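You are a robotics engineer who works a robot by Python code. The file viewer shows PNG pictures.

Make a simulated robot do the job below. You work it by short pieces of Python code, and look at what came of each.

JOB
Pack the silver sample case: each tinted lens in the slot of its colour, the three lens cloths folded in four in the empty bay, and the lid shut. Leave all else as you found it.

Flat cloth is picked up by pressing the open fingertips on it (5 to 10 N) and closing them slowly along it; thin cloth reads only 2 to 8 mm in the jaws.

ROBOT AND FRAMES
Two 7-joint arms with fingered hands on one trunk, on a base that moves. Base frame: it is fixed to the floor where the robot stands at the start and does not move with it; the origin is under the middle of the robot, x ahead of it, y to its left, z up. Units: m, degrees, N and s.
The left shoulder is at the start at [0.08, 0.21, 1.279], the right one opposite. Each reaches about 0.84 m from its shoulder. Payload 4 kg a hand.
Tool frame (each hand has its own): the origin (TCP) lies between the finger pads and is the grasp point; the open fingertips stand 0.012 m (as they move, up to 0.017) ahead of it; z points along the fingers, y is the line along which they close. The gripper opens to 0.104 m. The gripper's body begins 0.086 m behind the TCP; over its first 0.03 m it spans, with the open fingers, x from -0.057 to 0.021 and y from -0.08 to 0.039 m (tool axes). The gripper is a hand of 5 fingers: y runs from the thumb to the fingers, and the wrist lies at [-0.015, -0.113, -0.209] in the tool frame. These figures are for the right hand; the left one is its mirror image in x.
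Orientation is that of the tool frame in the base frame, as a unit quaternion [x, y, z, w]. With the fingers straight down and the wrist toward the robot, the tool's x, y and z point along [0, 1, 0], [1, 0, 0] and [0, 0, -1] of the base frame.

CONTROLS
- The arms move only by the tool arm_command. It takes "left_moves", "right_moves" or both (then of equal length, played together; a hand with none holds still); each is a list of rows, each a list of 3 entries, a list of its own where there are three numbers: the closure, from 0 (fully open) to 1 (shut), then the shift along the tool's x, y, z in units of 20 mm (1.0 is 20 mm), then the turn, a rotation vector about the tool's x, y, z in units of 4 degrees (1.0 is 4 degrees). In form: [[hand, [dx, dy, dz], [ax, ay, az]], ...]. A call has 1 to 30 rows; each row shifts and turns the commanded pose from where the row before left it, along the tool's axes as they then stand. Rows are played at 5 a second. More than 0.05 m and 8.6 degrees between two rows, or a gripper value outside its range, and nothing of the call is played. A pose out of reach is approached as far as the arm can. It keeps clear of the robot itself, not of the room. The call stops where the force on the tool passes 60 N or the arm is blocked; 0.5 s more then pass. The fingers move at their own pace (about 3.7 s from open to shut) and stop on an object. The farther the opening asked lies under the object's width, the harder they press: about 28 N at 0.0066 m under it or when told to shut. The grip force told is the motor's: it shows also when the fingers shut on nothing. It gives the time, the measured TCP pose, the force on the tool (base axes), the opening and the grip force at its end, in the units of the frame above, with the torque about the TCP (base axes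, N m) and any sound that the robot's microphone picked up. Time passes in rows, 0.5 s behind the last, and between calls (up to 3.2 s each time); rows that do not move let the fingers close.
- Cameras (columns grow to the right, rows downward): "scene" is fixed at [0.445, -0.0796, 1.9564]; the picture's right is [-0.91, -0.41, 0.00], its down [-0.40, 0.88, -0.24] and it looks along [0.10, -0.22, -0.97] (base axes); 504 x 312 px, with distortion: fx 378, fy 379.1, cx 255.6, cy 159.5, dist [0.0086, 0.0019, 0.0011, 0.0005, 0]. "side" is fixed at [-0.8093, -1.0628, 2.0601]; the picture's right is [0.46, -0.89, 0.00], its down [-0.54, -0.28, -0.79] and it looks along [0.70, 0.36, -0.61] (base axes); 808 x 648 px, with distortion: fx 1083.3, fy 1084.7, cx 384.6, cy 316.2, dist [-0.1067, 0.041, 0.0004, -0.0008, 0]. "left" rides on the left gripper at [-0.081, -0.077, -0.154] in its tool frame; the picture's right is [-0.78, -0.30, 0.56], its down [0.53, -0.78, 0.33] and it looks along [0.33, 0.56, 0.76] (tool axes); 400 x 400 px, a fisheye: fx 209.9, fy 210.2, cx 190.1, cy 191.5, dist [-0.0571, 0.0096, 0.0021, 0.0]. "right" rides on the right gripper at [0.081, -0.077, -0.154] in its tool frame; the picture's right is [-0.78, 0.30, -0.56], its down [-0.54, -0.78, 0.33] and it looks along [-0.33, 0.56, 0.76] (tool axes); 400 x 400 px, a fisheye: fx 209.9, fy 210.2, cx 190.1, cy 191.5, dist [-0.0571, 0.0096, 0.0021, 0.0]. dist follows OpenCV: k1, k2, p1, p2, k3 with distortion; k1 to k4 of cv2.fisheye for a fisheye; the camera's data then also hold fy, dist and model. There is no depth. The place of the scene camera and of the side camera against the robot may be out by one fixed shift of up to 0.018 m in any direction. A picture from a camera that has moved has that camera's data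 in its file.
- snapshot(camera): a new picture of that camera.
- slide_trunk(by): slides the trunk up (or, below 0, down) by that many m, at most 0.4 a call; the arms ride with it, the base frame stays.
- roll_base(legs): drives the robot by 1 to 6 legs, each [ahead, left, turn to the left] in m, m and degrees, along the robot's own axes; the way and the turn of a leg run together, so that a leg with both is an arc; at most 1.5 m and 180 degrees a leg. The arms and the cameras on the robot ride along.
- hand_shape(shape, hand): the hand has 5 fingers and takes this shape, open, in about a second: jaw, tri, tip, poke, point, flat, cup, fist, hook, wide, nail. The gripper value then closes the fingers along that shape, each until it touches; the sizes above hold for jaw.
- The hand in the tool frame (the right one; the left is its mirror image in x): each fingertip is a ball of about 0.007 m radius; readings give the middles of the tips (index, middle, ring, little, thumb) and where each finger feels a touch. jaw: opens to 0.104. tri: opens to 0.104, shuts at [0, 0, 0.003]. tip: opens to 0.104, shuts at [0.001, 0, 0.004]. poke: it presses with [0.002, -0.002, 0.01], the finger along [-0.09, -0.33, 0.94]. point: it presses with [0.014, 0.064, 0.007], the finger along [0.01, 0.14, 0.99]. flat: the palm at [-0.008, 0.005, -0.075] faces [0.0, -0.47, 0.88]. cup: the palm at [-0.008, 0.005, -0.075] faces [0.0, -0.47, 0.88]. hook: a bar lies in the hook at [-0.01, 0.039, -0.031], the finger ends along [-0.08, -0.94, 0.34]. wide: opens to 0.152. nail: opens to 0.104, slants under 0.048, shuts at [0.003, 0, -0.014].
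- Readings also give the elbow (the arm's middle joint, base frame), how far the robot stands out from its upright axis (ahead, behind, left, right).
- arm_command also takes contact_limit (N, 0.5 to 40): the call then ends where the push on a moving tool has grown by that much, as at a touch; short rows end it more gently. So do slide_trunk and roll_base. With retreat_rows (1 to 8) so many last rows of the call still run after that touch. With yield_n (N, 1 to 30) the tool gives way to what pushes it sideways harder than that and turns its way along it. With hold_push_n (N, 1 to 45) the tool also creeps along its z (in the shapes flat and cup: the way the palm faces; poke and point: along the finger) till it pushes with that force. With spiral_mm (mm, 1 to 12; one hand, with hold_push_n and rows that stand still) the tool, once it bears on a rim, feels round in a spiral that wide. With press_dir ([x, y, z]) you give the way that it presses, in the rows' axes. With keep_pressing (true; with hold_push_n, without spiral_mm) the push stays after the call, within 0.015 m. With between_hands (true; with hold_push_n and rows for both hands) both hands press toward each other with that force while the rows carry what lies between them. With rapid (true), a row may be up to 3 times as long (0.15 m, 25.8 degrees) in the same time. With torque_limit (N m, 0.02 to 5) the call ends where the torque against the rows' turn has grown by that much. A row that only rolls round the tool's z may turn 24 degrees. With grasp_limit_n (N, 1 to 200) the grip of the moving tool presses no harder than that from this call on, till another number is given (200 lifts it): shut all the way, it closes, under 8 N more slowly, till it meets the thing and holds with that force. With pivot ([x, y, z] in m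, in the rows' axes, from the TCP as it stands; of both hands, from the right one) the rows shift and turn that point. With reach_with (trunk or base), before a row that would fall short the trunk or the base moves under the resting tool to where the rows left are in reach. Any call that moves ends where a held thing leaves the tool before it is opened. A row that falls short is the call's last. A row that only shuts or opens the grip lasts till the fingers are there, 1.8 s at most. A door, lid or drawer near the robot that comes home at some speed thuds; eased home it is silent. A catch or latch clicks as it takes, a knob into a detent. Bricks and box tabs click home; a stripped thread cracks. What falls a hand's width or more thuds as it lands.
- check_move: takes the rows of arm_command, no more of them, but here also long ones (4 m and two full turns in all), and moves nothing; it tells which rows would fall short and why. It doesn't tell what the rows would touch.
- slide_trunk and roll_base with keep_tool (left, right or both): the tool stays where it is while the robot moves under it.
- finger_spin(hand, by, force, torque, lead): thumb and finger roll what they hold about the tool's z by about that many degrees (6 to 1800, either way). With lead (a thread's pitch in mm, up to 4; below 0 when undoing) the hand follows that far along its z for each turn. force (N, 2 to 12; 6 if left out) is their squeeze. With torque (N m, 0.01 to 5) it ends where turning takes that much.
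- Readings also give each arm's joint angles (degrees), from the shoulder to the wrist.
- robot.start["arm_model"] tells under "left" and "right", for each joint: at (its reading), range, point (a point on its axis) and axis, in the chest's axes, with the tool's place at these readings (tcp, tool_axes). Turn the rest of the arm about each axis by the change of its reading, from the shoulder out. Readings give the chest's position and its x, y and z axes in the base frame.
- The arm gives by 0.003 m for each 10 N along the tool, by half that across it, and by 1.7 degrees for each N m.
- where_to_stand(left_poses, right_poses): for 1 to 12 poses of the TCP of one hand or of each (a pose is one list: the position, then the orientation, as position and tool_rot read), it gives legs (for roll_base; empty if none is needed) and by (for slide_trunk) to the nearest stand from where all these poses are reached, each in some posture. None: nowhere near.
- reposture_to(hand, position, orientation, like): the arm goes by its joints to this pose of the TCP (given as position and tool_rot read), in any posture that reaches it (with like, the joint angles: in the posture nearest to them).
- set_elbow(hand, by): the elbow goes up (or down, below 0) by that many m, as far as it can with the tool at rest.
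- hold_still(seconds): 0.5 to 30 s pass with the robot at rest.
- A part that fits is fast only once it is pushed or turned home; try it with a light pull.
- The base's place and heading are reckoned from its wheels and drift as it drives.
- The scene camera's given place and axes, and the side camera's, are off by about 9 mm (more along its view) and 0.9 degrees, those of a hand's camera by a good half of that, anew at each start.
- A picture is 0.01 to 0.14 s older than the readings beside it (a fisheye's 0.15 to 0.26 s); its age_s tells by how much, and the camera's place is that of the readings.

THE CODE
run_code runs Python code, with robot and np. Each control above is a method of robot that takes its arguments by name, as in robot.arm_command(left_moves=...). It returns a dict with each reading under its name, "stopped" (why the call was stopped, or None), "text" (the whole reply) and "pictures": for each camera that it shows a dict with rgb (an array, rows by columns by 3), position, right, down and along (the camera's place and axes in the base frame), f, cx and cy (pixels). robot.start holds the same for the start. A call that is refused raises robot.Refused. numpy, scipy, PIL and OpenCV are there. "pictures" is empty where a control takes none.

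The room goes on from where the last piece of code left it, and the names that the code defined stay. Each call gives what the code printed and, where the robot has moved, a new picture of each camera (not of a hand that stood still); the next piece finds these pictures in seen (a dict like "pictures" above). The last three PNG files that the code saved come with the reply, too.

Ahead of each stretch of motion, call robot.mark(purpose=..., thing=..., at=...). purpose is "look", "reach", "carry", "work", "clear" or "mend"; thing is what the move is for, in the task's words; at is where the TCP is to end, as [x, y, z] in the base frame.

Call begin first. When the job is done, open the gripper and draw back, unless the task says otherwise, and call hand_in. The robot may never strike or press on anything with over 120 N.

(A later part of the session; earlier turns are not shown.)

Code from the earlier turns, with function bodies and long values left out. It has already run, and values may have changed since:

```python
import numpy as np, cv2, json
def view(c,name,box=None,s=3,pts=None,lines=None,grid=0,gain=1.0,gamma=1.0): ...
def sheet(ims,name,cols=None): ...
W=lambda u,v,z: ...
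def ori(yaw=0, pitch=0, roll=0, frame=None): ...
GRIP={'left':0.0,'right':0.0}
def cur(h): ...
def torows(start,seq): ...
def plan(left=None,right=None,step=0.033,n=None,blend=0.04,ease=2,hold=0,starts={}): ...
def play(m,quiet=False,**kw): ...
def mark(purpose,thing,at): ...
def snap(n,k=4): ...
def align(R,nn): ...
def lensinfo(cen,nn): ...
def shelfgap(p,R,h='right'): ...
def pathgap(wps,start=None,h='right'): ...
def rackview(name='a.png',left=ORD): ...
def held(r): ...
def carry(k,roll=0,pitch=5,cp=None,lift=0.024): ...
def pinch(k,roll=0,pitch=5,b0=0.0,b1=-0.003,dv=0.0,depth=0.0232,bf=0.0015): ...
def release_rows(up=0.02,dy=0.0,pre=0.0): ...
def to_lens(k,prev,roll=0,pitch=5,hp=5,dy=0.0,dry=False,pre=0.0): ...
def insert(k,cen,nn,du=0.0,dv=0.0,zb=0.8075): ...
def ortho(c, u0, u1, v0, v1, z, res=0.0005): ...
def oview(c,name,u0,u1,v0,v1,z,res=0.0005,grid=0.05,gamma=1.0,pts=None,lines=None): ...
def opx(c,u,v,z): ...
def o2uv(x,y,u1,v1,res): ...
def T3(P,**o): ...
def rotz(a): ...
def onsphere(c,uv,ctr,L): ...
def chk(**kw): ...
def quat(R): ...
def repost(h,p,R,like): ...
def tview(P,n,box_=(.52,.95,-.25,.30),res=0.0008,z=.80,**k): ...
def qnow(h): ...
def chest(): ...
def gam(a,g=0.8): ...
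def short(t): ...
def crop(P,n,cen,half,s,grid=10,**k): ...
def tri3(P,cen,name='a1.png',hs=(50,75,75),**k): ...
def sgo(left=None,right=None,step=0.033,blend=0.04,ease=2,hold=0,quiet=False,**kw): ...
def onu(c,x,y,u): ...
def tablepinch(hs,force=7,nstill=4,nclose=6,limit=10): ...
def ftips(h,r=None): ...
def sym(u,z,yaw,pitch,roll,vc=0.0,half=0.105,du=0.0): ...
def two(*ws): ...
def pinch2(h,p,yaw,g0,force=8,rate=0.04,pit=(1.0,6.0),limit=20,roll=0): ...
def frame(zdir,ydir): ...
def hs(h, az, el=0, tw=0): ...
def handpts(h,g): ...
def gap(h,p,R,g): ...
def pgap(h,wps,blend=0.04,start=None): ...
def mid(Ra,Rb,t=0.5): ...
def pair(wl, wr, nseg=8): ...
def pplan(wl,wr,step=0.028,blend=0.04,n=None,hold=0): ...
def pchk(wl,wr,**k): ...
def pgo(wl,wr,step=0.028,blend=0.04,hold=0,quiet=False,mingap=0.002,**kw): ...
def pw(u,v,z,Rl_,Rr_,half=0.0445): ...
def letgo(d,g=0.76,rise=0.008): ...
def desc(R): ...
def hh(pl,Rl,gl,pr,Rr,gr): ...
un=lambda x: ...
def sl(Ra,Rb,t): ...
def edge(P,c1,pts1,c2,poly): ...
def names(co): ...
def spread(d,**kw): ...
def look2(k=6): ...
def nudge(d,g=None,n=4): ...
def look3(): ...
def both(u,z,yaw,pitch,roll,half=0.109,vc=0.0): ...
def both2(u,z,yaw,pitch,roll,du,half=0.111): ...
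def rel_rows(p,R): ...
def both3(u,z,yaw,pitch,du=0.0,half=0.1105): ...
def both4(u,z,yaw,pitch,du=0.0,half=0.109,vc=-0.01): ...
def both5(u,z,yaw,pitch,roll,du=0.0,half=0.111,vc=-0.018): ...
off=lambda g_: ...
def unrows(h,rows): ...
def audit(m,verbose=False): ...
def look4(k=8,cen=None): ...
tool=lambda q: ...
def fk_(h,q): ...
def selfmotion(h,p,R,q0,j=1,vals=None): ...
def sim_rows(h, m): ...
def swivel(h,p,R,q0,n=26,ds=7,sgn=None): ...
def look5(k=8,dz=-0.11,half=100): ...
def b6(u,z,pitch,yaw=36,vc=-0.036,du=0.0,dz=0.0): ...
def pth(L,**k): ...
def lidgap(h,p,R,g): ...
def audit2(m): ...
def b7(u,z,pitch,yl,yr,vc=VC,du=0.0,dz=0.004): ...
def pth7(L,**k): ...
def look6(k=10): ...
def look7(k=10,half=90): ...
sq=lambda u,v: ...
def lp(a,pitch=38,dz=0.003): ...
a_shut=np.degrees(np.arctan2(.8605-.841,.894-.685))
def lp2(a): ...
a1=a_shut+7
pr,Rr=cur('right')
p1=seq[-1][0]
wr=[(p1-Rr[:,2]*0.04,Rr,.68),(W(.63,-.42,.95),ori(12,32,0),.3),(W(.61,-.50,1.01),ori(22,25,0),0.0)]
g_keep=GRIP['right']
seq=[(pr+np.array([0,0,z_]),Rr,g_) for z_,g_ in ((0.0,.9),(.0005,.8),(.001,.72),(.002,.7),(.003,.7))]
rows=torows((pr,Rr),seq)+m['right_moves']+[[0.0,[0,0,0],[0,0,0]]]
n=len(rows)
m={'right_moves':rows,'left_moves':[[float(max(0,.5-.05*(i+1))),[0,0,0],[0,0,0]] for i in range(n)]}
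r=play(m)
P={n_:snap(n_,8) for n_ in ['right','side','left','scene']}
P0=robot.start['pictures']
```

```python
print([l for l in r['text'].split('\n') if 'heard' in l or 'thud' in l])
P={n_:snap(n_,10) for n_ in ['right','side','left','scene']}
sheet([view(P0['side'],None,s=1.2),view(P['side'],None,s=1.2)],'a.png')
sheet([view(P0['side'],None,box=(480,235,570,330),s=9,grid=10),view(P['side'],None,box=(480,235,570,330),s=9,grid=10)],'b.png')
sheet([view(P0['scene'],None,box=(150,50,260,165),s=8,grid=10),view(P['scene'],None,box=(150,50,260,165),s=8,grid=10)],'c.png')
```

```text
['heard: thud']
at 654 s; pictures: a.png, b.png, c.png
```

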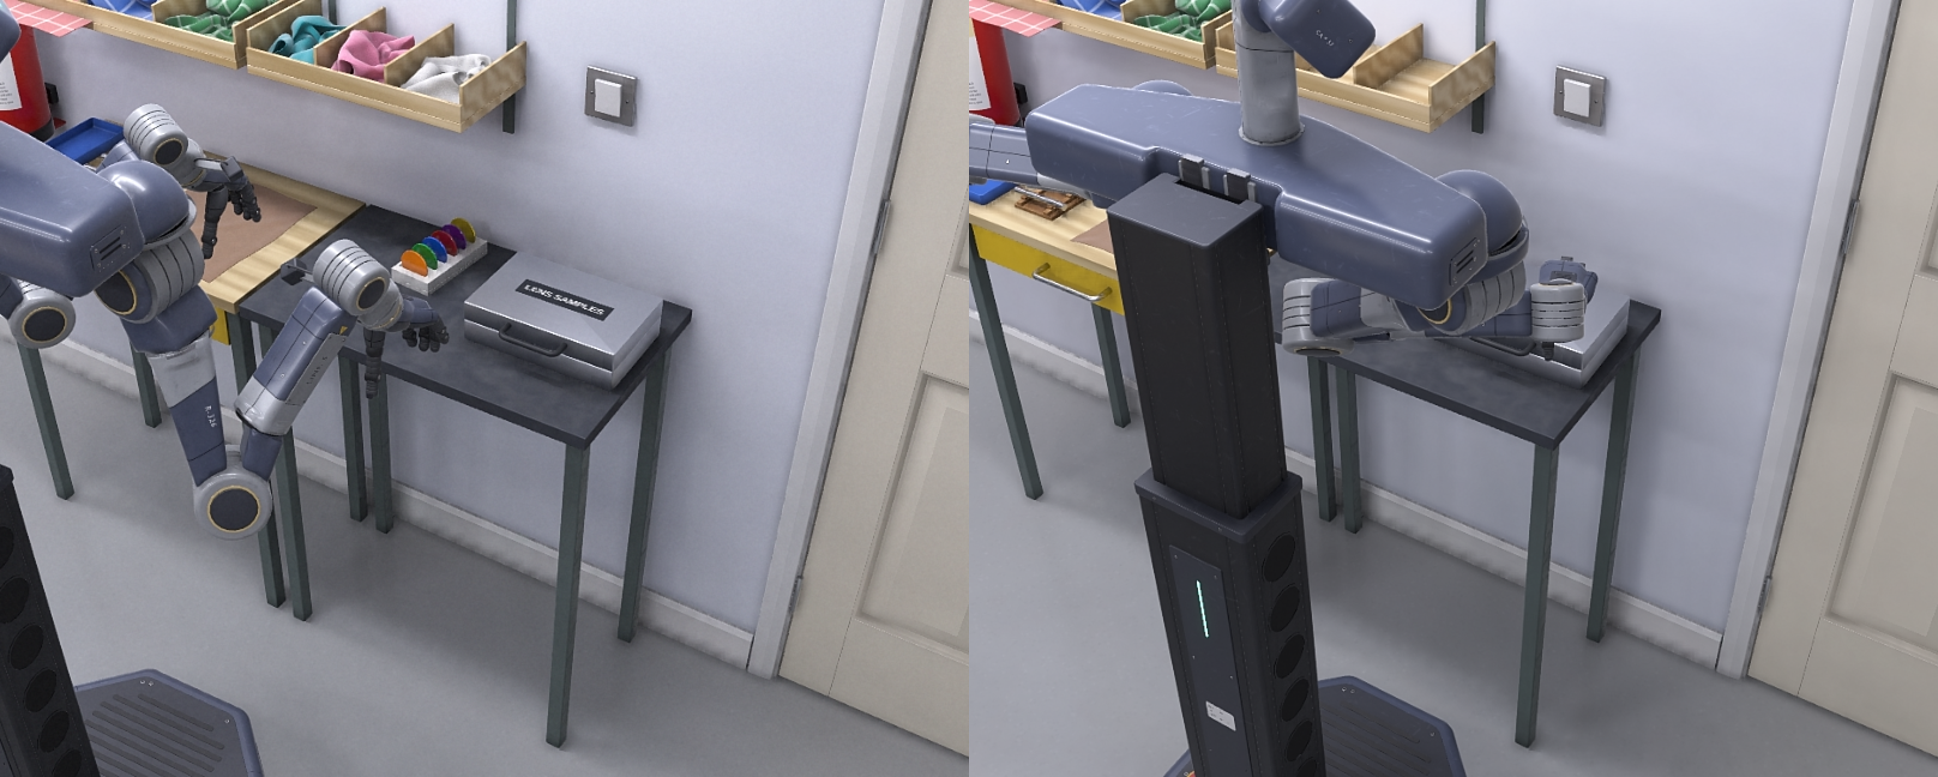

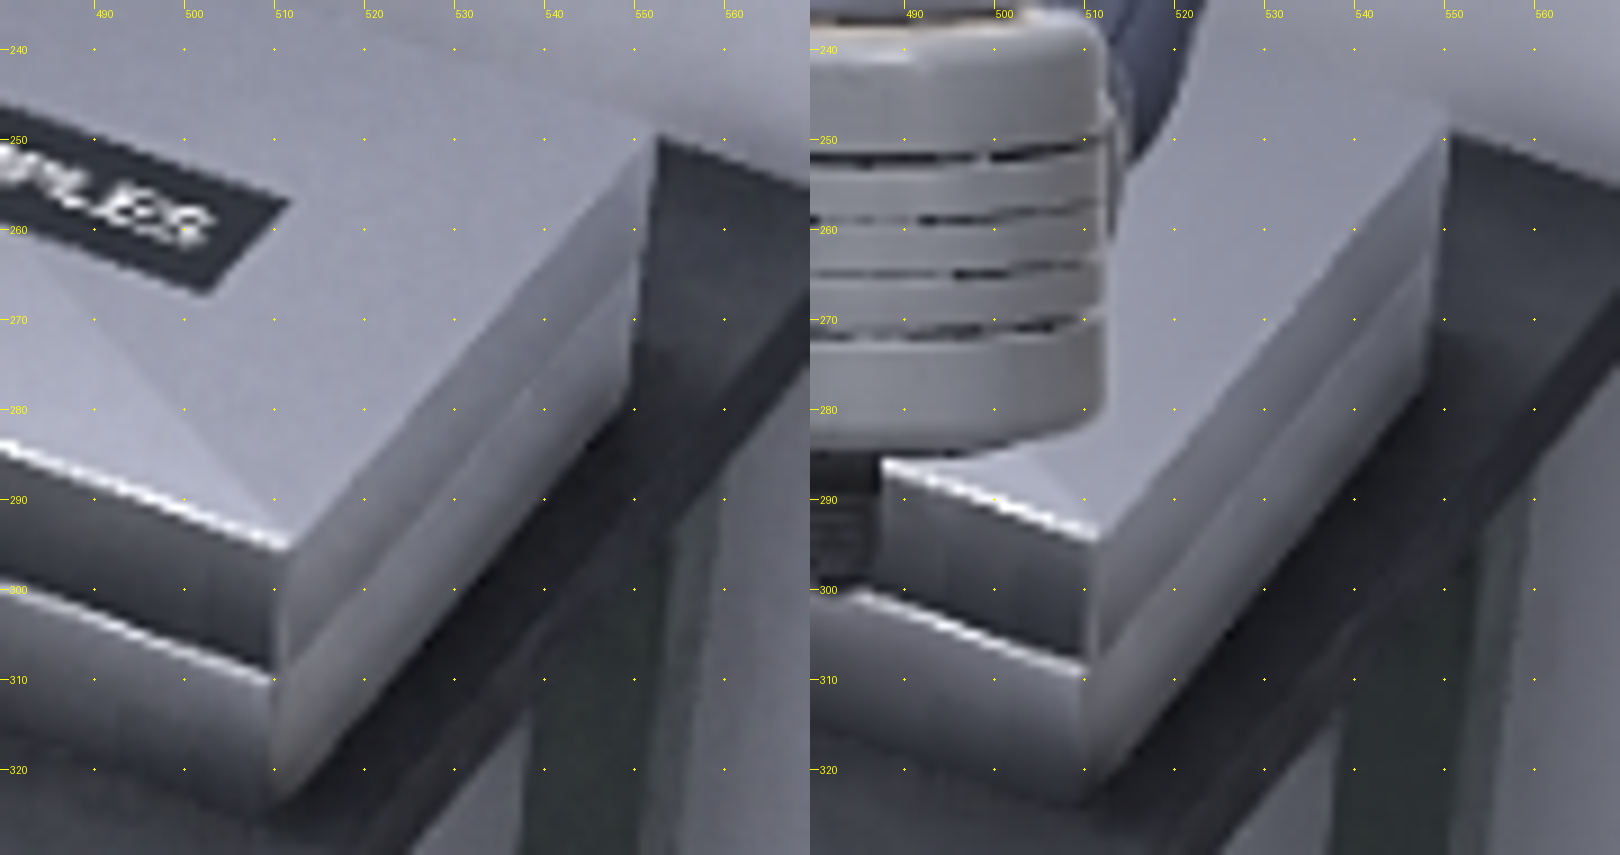

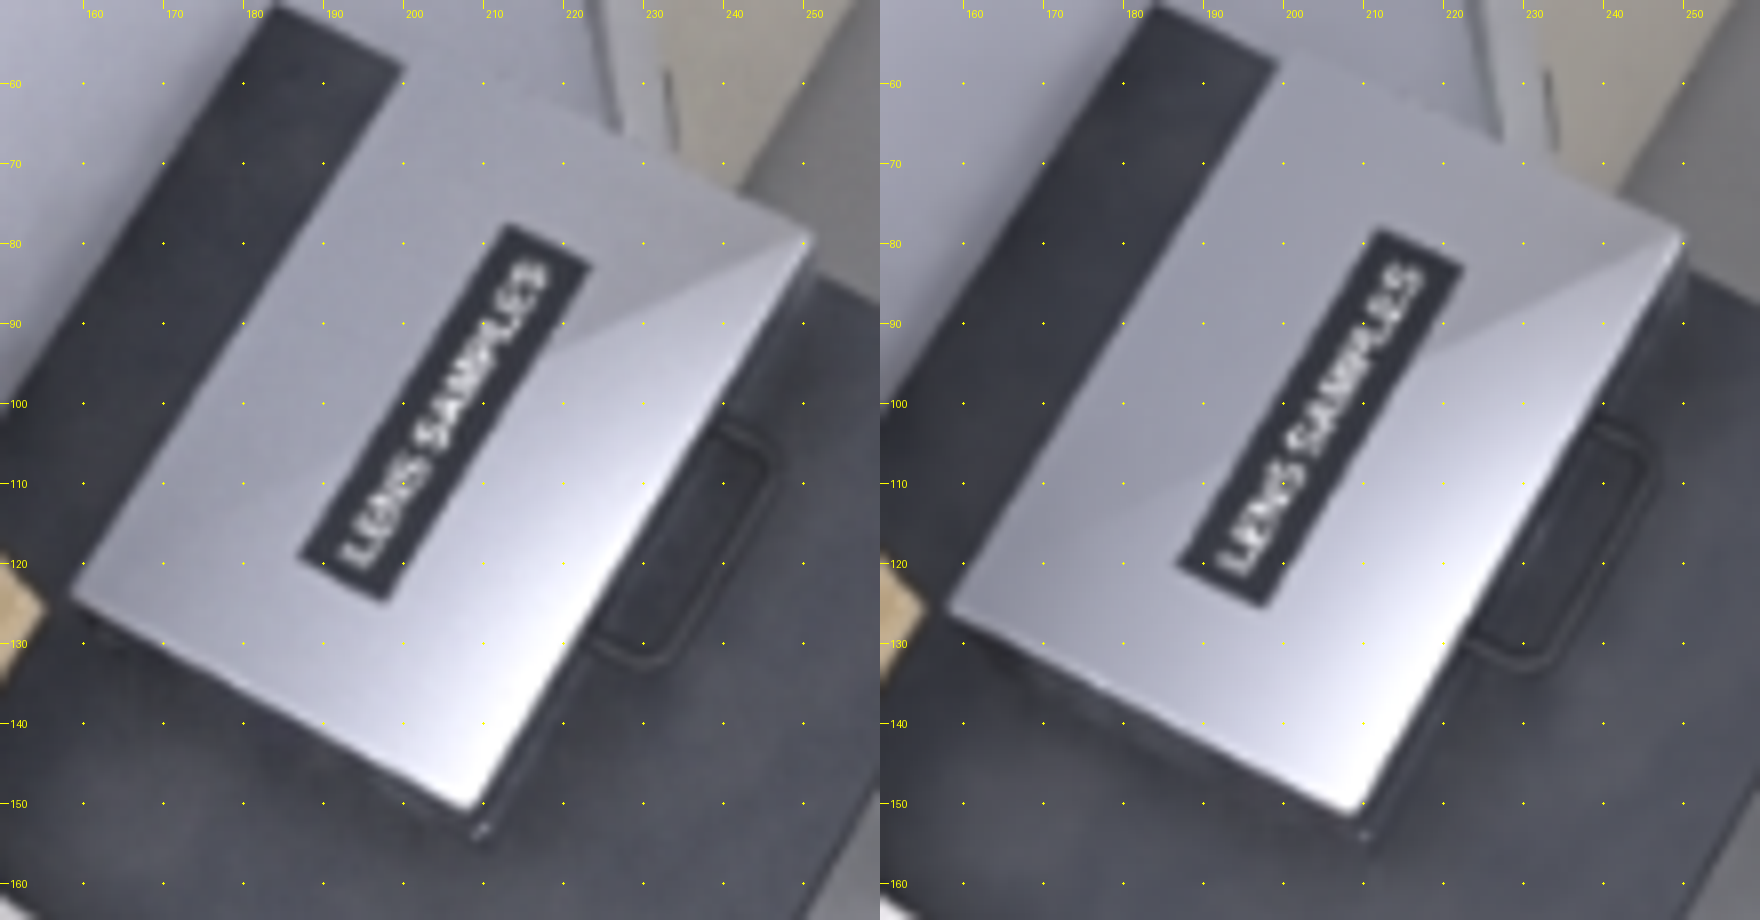

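Request:
hand_in()

```text
Handed in.
```

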